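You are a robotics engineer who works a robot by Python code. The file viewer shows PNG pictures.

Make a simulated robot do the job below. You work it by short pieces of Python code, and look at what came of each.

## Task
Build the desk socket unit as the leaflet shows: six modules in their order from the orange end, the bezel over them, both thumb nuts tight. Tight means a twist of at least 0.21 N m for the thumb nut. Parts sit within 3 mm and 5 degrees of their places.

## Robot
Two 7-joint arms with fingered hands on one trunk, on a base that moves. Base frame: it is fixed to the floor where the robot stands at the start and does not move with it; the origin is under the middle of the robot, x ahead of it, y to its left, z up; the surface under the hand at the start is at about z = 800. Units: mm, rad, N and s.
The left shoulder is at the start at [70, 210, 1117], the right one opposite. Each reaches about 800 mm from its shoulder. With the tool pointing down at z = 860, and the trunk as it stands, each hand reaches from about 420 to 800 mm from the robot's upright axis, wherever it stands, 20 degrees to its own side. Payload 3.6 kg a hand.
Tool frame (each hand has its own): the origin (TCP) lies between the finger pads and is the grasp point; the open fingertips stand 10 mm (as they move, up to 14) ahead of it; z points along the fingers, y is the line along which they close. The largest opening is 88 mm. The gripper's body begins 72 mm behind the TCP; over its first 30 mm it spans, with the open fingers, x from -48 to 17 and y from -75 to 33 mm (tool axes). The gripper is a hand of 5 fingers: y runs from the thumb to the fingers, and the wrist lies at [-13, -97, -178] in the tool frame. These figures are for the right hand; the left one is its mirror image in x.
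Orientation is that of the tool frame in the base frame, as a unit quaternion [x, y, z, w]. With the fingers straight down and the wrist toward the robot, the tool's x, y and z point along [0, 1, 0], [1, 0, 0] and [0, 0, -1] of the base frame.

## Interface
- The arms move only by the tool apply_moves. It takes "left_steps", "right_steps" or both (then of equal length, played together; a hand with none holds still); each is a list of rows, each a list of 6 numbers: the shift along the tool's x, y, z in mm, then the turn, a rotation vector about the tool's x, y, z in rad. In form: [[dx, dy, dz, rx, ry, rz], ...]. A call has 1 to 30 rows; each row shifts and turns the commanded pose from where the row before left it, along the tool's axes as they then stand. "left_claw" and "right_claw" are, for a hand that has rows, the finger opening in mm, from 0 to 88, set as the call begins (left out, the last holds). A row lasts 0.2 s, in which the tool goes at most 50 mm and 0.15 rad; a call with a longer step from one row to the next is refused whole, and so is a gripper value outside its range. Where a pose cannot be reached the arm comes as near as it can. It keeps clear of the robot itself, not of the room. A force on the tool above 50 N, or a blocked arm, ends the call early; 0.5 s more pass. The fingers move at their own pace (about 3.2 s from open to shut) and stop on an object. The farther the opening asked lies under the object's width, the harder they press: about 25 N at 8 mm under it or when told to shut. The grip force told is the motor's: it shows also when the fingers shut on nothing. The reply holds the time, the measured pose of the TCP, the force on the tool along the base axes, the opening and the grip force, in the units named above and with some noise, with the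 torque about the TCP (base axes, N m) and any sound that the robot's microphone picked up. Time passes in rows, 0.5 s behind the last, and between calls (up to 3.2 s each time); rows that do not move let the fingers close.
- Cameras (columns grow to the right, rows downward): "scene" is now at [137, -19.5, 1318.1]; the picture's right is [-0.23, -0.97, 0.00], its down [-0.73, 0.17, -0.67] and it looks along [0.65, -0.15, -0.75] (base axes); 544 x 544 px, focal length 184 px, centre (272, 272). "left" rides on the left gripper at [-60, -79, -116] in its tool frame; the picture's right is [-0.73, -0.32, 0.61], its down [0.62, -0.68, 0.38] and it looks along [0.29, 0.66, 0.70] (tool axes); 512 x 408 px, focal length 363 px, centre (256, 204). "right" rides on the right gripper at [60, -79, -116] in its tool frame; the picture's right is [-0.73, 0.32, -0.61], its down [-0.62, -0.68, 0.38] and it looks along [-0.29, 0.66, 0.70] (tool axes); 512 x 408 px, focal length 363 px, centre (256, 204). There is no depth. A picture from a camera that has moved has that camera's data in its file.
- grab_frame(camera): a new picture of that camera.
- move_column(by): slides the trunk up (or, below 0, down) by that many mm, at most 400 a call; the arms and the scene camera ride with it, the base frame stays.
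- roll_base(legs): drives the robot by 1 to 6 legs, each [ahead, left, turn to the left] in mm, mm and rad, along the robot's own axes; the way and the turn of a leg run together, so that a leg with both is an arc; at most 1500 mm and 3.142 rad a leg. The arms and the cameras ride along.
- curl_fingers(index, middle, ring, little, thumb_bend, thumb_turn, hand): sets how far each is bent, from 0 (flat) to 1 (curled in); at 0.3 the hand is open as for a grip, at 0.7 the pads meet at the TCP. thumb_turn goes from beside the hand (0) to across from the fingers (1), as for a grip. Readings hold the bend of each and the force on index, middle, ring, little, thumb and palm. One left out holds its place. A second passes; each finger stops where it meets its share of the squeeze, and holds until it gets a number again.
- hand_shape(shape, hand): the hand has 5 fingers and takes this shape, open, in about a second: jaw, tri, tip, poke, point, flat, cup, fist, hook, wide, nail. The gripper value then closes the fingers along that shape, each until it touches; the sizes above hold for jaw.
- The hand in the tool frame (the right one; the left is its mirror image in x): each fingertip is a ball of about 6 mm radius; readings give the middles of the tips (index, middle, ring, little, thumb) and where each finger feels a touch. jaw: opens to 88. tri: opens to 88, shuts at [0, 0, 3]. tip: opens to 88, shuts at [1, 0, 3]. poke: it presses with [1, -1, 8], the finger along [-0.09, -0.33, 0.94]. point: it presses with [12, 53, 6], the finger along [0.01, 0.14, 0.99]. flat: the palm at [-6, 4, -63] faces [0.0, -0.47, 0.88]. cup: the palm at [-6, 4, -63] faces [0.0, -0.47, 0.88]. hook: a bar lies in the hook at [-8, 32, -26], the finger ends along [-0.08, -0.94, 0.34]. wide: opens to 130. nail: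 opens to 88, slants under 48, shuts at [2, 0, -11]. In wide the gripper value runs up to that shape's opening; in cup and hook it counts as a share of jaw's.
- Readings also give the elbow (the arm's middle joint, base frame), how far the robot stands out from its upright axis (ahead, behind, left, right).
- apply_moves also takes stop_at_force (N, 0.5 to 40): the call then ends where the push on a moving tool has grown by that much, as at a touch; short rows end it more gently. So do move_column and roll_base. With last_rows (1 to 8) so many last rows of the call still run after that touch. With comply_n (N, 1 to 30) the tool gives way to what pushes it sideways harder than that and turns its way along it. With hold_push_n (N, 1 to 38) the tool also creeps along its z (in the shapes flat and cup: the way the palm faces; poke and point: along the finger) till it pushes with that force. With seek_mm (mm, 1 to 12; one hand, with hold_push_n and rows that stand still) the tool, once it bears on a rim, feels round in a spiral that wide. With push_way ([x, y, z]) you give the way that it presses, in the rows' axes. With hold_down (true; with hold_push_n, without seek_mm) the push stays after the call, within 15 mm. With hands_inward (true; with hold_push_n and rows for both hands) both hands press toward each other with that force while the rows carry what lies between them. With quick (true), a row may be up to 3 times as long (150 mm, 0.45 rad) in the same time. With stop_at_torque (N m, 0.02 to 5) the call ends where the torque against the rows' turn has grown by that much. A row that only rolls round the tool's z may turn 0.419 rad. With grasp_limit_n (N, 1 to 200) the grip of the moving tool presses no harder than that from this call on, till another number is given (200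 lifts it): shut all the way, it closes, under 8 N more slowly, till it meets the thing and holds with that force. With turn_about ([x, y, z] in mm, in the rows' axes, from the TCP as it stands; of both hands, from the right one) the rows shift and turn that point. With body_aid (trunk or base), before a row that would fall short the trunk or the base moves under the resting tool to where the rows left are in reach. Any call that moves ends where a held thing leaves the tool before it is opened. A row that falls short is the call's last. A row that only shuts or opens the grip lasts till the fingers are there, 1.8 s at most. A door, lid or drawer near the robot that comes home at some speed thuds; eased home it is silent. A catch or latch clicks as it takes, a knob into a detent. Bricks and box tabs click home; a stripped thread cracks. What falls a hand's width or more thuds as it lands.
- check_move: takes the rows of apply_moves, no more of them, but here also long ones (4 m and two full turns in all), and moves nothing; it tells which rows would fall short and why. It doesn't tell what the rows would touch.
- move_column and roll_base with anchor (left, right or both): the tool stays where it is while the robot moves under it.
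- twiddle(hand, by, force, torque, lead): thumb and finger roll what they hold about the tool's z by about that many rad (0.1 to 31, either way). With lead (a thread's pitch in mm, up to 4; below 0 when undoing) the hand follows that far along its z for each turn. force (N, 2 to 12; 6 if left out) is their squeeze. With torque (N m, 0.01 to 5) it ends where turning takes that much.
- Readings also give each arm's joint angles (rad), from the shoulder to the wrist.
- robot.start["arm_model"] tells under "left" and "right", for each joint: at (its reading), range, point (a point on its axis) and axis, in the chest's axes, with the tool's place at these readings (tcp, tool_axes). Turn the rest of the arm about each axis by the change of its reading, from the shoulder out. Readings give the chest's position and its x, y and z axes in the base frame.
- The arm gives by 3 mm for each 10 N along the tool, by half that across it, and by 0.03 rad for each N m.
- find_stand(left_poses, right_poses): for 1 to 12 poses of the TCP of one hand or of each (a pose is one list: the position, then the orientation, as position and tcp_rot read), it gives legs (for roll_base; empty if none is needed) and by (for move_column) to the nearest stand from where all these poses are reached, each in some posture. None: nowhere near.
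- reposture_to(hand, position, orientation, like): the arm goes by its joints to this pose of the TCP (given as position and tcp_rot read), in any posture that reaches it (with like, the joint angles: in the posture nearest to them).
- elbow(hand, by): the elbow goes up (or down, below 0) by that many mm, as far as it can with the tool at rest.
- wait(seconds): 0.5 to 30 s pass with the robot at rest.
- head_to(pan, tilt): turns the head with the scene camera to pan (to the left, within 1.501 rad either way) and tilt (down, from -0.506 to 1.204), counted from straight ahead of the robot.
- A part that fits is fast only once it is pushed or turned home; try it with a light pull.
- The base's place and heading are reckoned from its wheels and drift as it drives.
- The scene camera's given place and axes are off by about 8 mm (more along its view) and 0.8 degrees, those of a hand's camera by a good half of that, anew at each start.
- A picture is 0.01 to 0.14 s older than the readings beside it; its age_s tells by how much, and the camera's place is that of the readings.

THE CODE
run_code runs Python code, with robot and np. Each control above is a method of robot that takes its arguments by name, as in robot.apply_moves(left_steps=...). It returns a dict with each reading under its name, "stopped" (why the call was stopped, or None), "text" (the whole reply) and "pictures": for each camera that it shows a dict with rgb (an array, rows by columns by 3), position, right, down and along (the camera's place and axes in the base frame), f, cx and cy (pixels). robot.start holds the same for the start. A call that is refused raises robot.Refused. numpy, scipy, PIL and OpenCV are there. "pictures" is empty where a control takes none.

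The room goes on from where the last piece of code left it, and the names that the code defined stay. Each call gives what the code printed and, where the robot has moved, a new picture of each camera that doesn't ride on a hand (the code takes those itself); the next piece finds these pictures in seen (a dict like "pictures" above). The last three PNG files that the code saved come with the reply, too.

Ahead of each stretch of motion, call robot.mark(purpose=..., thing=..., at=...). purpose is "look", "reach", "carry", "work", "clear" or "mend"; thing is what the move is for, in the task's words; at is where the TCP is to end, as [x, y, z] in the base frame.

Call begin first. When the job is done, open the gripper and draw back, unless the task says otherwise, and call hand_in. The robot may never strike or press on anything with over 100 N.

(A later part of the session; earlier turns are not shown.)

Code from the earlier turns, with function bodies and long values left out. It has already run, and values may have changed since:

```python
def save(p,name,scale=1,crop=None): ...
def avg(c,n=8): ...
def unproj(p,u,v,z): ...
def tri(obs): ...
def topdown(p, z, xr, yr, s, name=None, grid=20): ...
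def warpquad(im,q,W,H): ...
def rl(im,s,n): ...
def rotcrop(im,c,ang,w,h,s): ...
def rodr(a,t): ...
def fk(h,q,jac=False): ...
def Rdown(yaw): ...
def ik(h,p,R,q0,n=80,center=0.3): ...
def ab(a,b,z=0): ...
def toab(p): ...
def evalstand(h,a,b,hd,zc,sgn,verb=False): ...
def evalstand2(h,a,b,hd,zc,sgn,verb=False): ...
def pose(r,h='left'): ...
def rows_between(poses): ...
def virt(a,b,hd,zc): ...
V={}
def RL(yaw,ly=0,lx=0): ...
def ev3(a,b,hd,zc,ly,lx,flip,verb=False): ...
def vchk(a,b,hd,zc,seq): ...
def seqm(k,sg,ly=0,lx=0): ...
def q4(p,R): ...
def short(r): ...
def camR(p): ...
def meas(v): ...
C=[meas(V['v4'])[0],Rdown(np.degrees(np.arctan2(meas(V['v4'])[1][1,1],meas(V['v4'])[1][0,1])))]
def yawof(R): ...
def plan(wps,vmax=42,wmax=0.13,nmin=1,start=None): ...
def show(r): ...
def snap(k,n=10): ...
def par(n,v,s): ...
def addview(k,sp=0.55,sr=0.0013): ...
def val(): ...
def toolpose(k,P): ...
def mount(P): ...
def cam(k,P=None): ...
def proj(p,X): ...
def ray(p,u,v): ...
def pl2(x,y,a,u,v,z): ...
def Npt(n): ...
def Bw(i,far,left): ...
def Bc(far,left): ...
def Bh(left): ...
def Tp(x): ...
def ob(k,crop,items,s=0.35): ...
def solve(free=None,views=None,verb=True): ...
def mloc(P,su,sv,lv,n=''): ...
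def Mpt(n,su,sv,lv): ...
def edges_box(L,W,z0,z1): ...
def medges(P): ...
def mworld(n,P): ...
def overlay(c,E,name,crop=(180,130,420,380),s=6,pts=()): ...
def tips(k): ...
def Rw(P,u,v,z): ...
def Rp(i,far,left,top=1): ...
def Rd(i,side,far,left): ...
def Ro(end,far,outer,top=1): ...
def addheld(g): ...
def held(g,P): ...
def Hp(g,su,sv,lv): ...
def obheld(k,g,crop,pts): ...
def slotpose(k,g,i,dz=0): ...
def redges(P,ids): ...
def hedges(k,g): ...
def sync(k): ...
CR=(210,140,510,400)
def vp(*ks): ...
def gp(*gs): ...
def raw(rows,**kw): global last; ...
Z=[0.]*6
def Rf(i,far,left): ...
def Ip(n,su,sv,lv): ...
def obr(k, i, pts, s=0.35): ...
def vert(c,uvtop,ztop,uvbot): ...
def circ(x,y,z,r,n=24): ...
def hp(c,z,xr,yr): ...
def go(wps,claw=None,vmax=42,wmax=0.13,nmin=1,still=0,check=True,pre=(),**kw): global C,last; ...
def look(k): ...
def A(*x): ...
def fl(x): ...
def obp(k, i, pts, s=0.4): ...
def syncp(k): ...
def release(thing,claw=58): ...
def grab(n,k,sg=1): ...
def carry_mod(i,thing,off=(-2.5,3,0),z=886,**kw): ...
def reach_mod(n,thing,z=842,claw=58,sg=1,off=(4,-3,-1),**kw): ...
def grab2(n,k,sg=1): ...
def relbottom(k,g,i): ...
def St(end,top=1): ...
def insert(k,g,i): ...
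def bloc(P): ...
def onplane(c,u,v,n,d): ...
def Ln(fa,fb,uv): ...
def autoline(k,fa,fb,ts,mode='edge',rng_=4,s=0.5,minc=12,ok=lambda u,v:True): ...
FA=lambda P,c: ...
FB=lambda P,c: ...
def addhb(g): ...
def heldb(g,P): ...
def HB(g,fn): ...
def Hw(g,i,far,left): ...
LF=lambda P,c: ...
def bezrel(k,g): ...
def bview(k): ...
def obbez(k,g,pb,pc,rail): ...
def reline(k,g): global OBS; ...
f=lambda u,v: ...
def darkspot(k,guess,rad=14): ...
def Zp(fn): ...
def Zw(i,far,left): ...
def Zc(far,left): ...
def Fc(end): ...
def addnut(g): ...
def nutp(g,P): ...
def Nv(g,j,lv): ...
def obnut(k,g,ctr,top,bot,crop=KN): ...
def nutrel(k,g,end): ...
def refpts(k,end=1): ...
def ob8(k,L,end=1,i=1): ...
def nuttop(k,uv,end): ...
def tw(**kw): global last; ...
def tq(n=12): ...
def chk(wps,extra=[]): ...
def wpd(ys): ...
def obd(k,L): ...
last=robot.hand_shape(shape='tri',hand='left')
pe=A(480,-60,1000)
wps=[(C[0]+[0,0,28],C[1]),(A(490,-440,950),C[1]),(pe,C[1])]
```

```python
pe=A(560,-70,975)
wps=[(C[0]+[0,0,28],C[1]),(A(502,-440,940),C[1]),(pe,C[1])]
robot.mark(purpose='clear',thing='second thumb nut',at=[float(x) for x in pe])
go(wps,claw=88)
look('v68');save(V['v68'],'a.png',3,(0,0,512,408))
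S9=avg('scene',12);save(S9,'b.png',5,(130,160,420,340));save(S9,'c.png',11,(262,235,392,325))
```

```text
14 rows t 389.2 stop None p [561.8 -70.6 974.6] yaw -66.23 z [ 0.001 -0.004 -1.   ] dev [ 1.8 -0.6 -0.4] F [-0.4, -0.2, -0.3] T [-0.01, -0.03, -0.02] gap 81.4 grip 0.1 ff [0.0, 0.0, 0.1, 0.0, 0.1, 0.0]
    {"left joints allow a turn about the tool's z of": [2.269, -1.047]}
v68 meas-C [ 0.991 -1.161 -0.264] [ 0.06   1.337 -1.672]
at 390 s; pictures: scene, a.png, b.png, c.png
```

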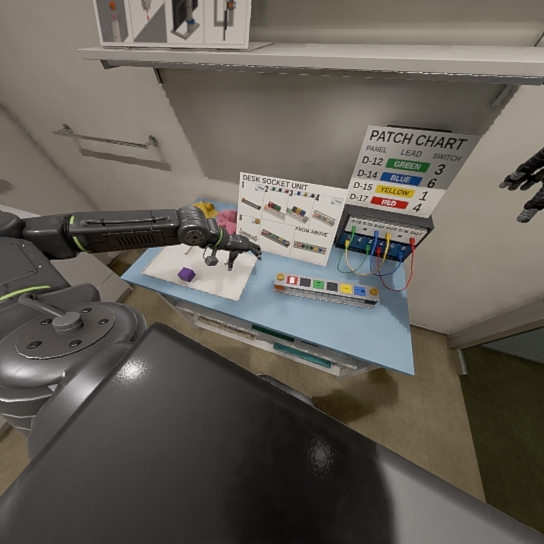

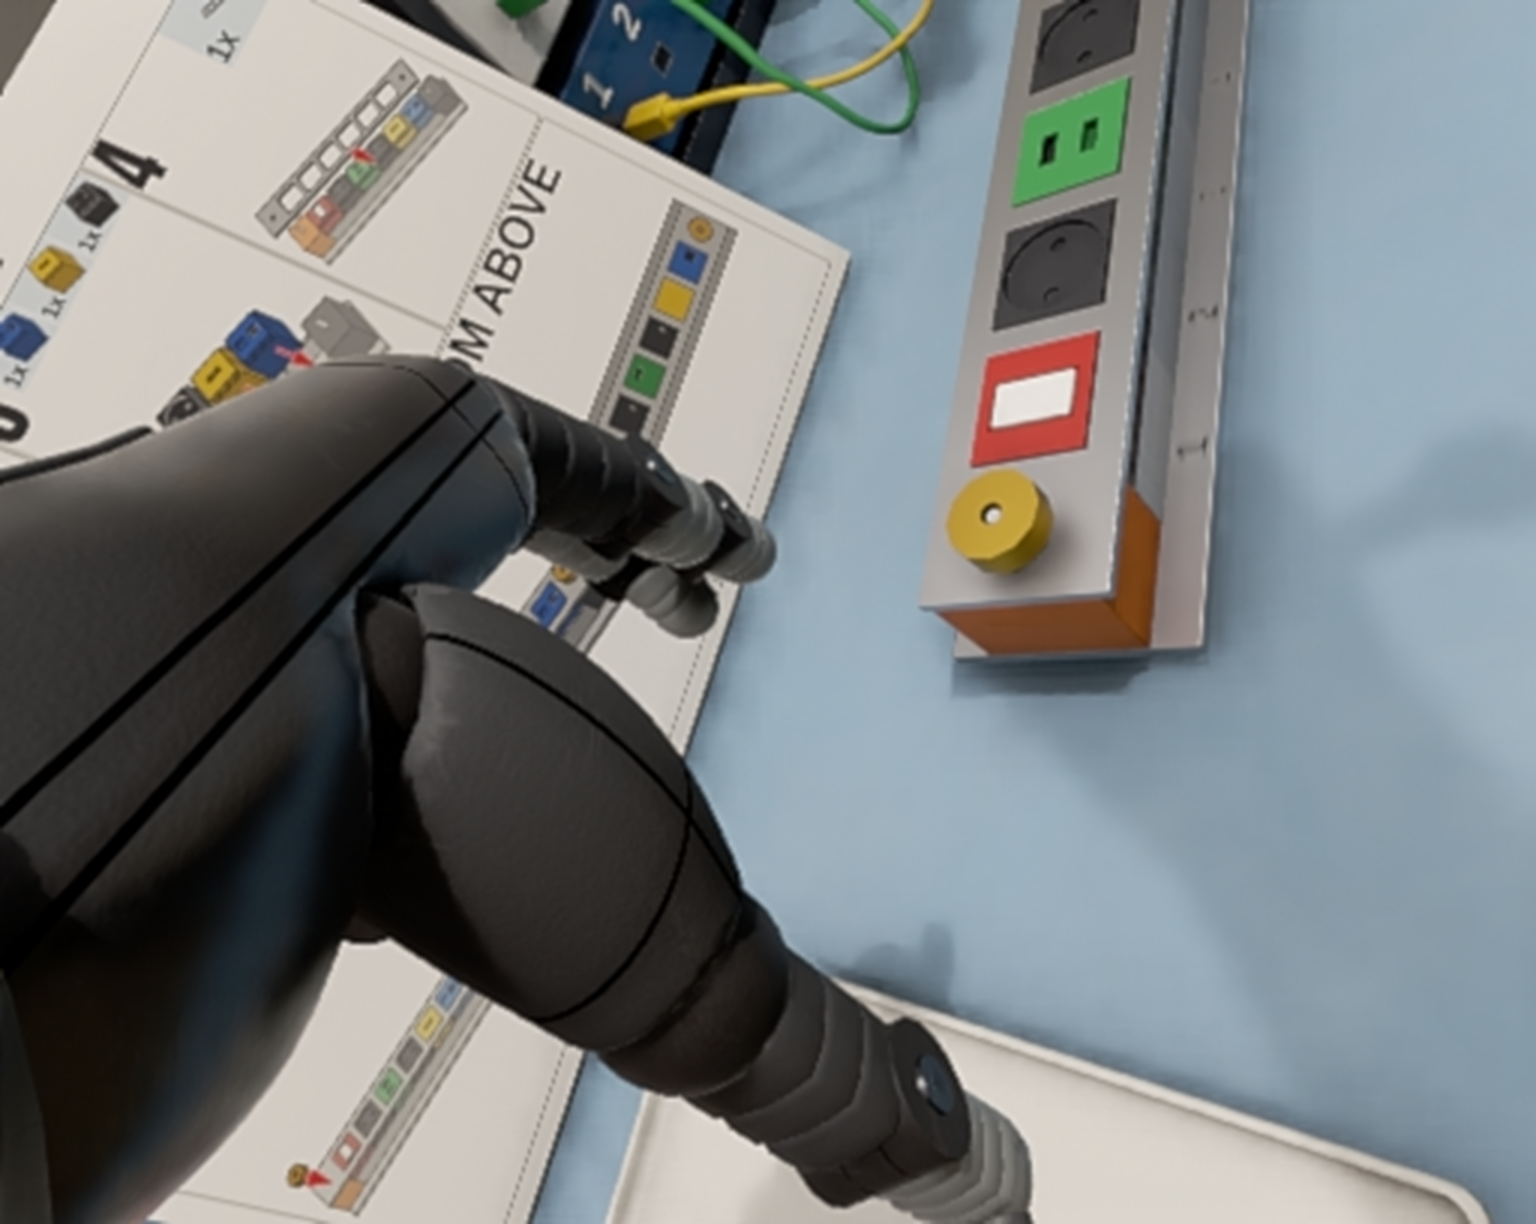

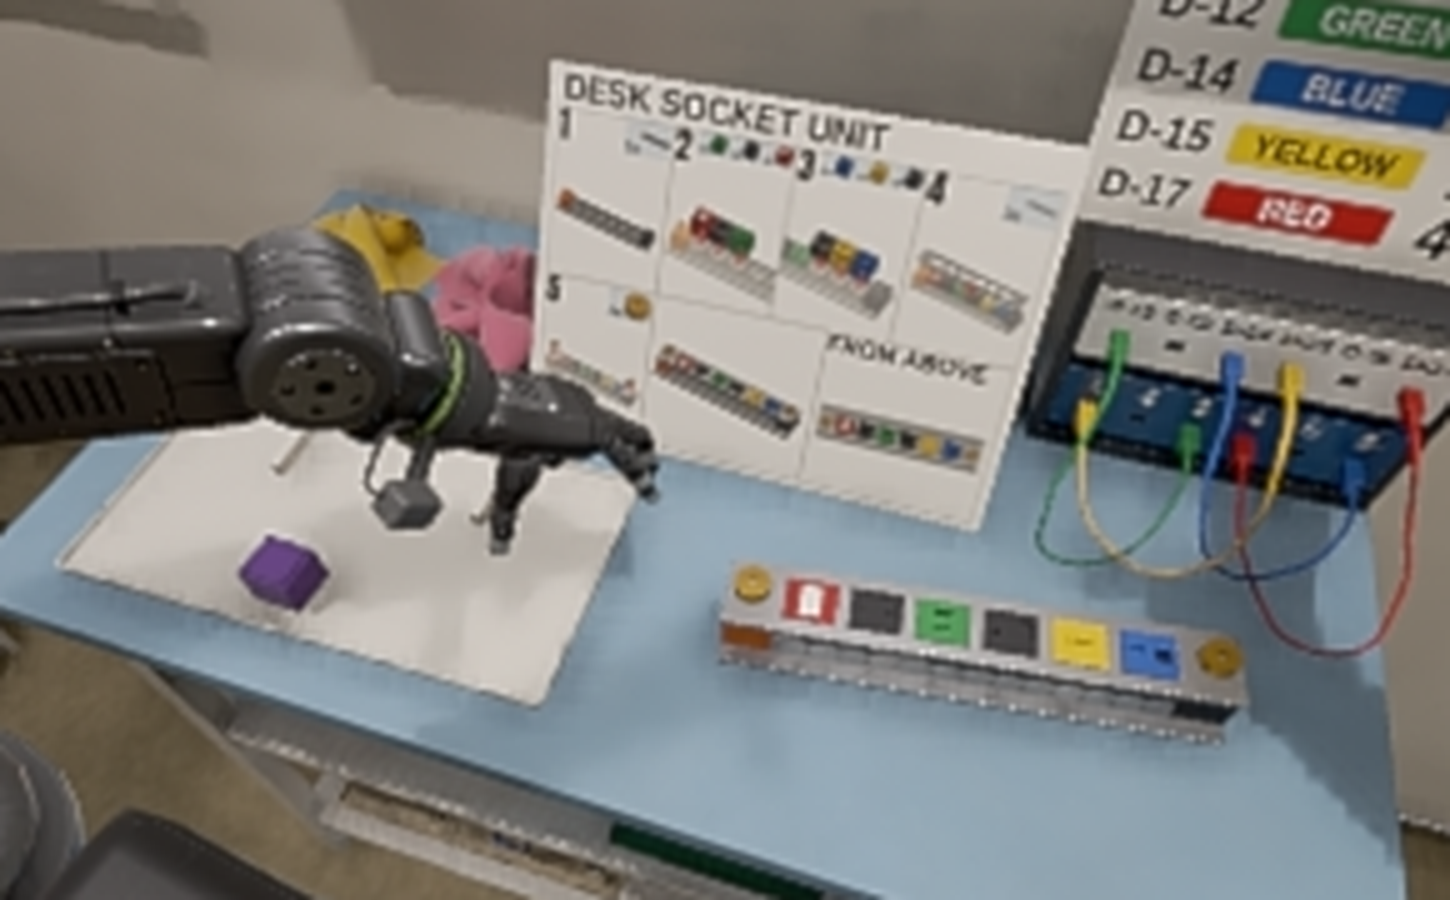

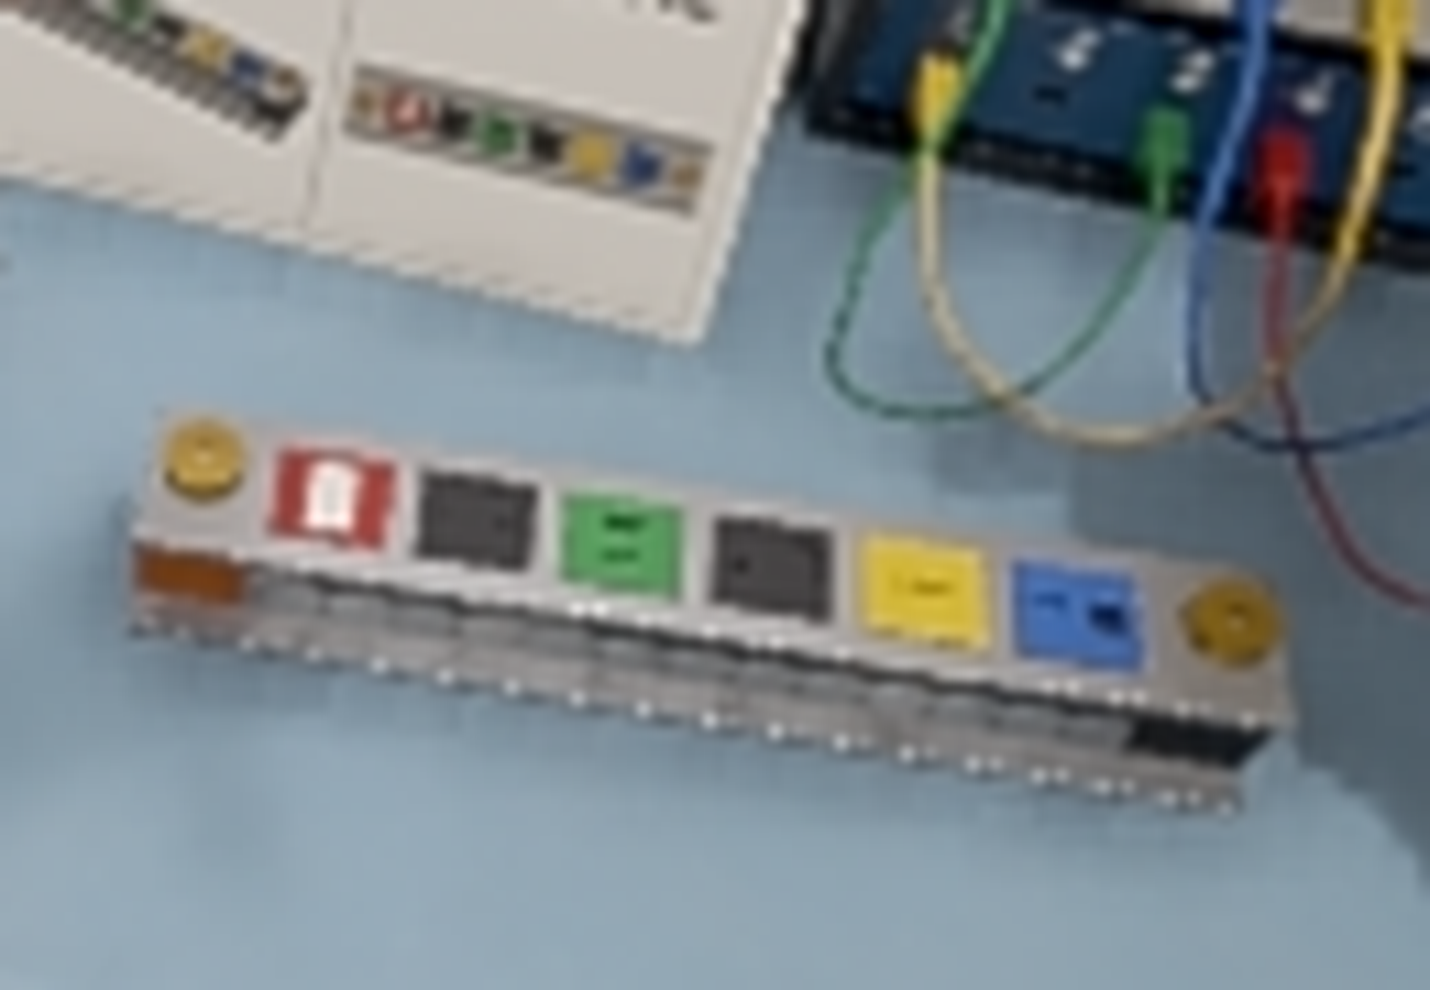

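Request:
hand_in()

```text
Handed in.
```

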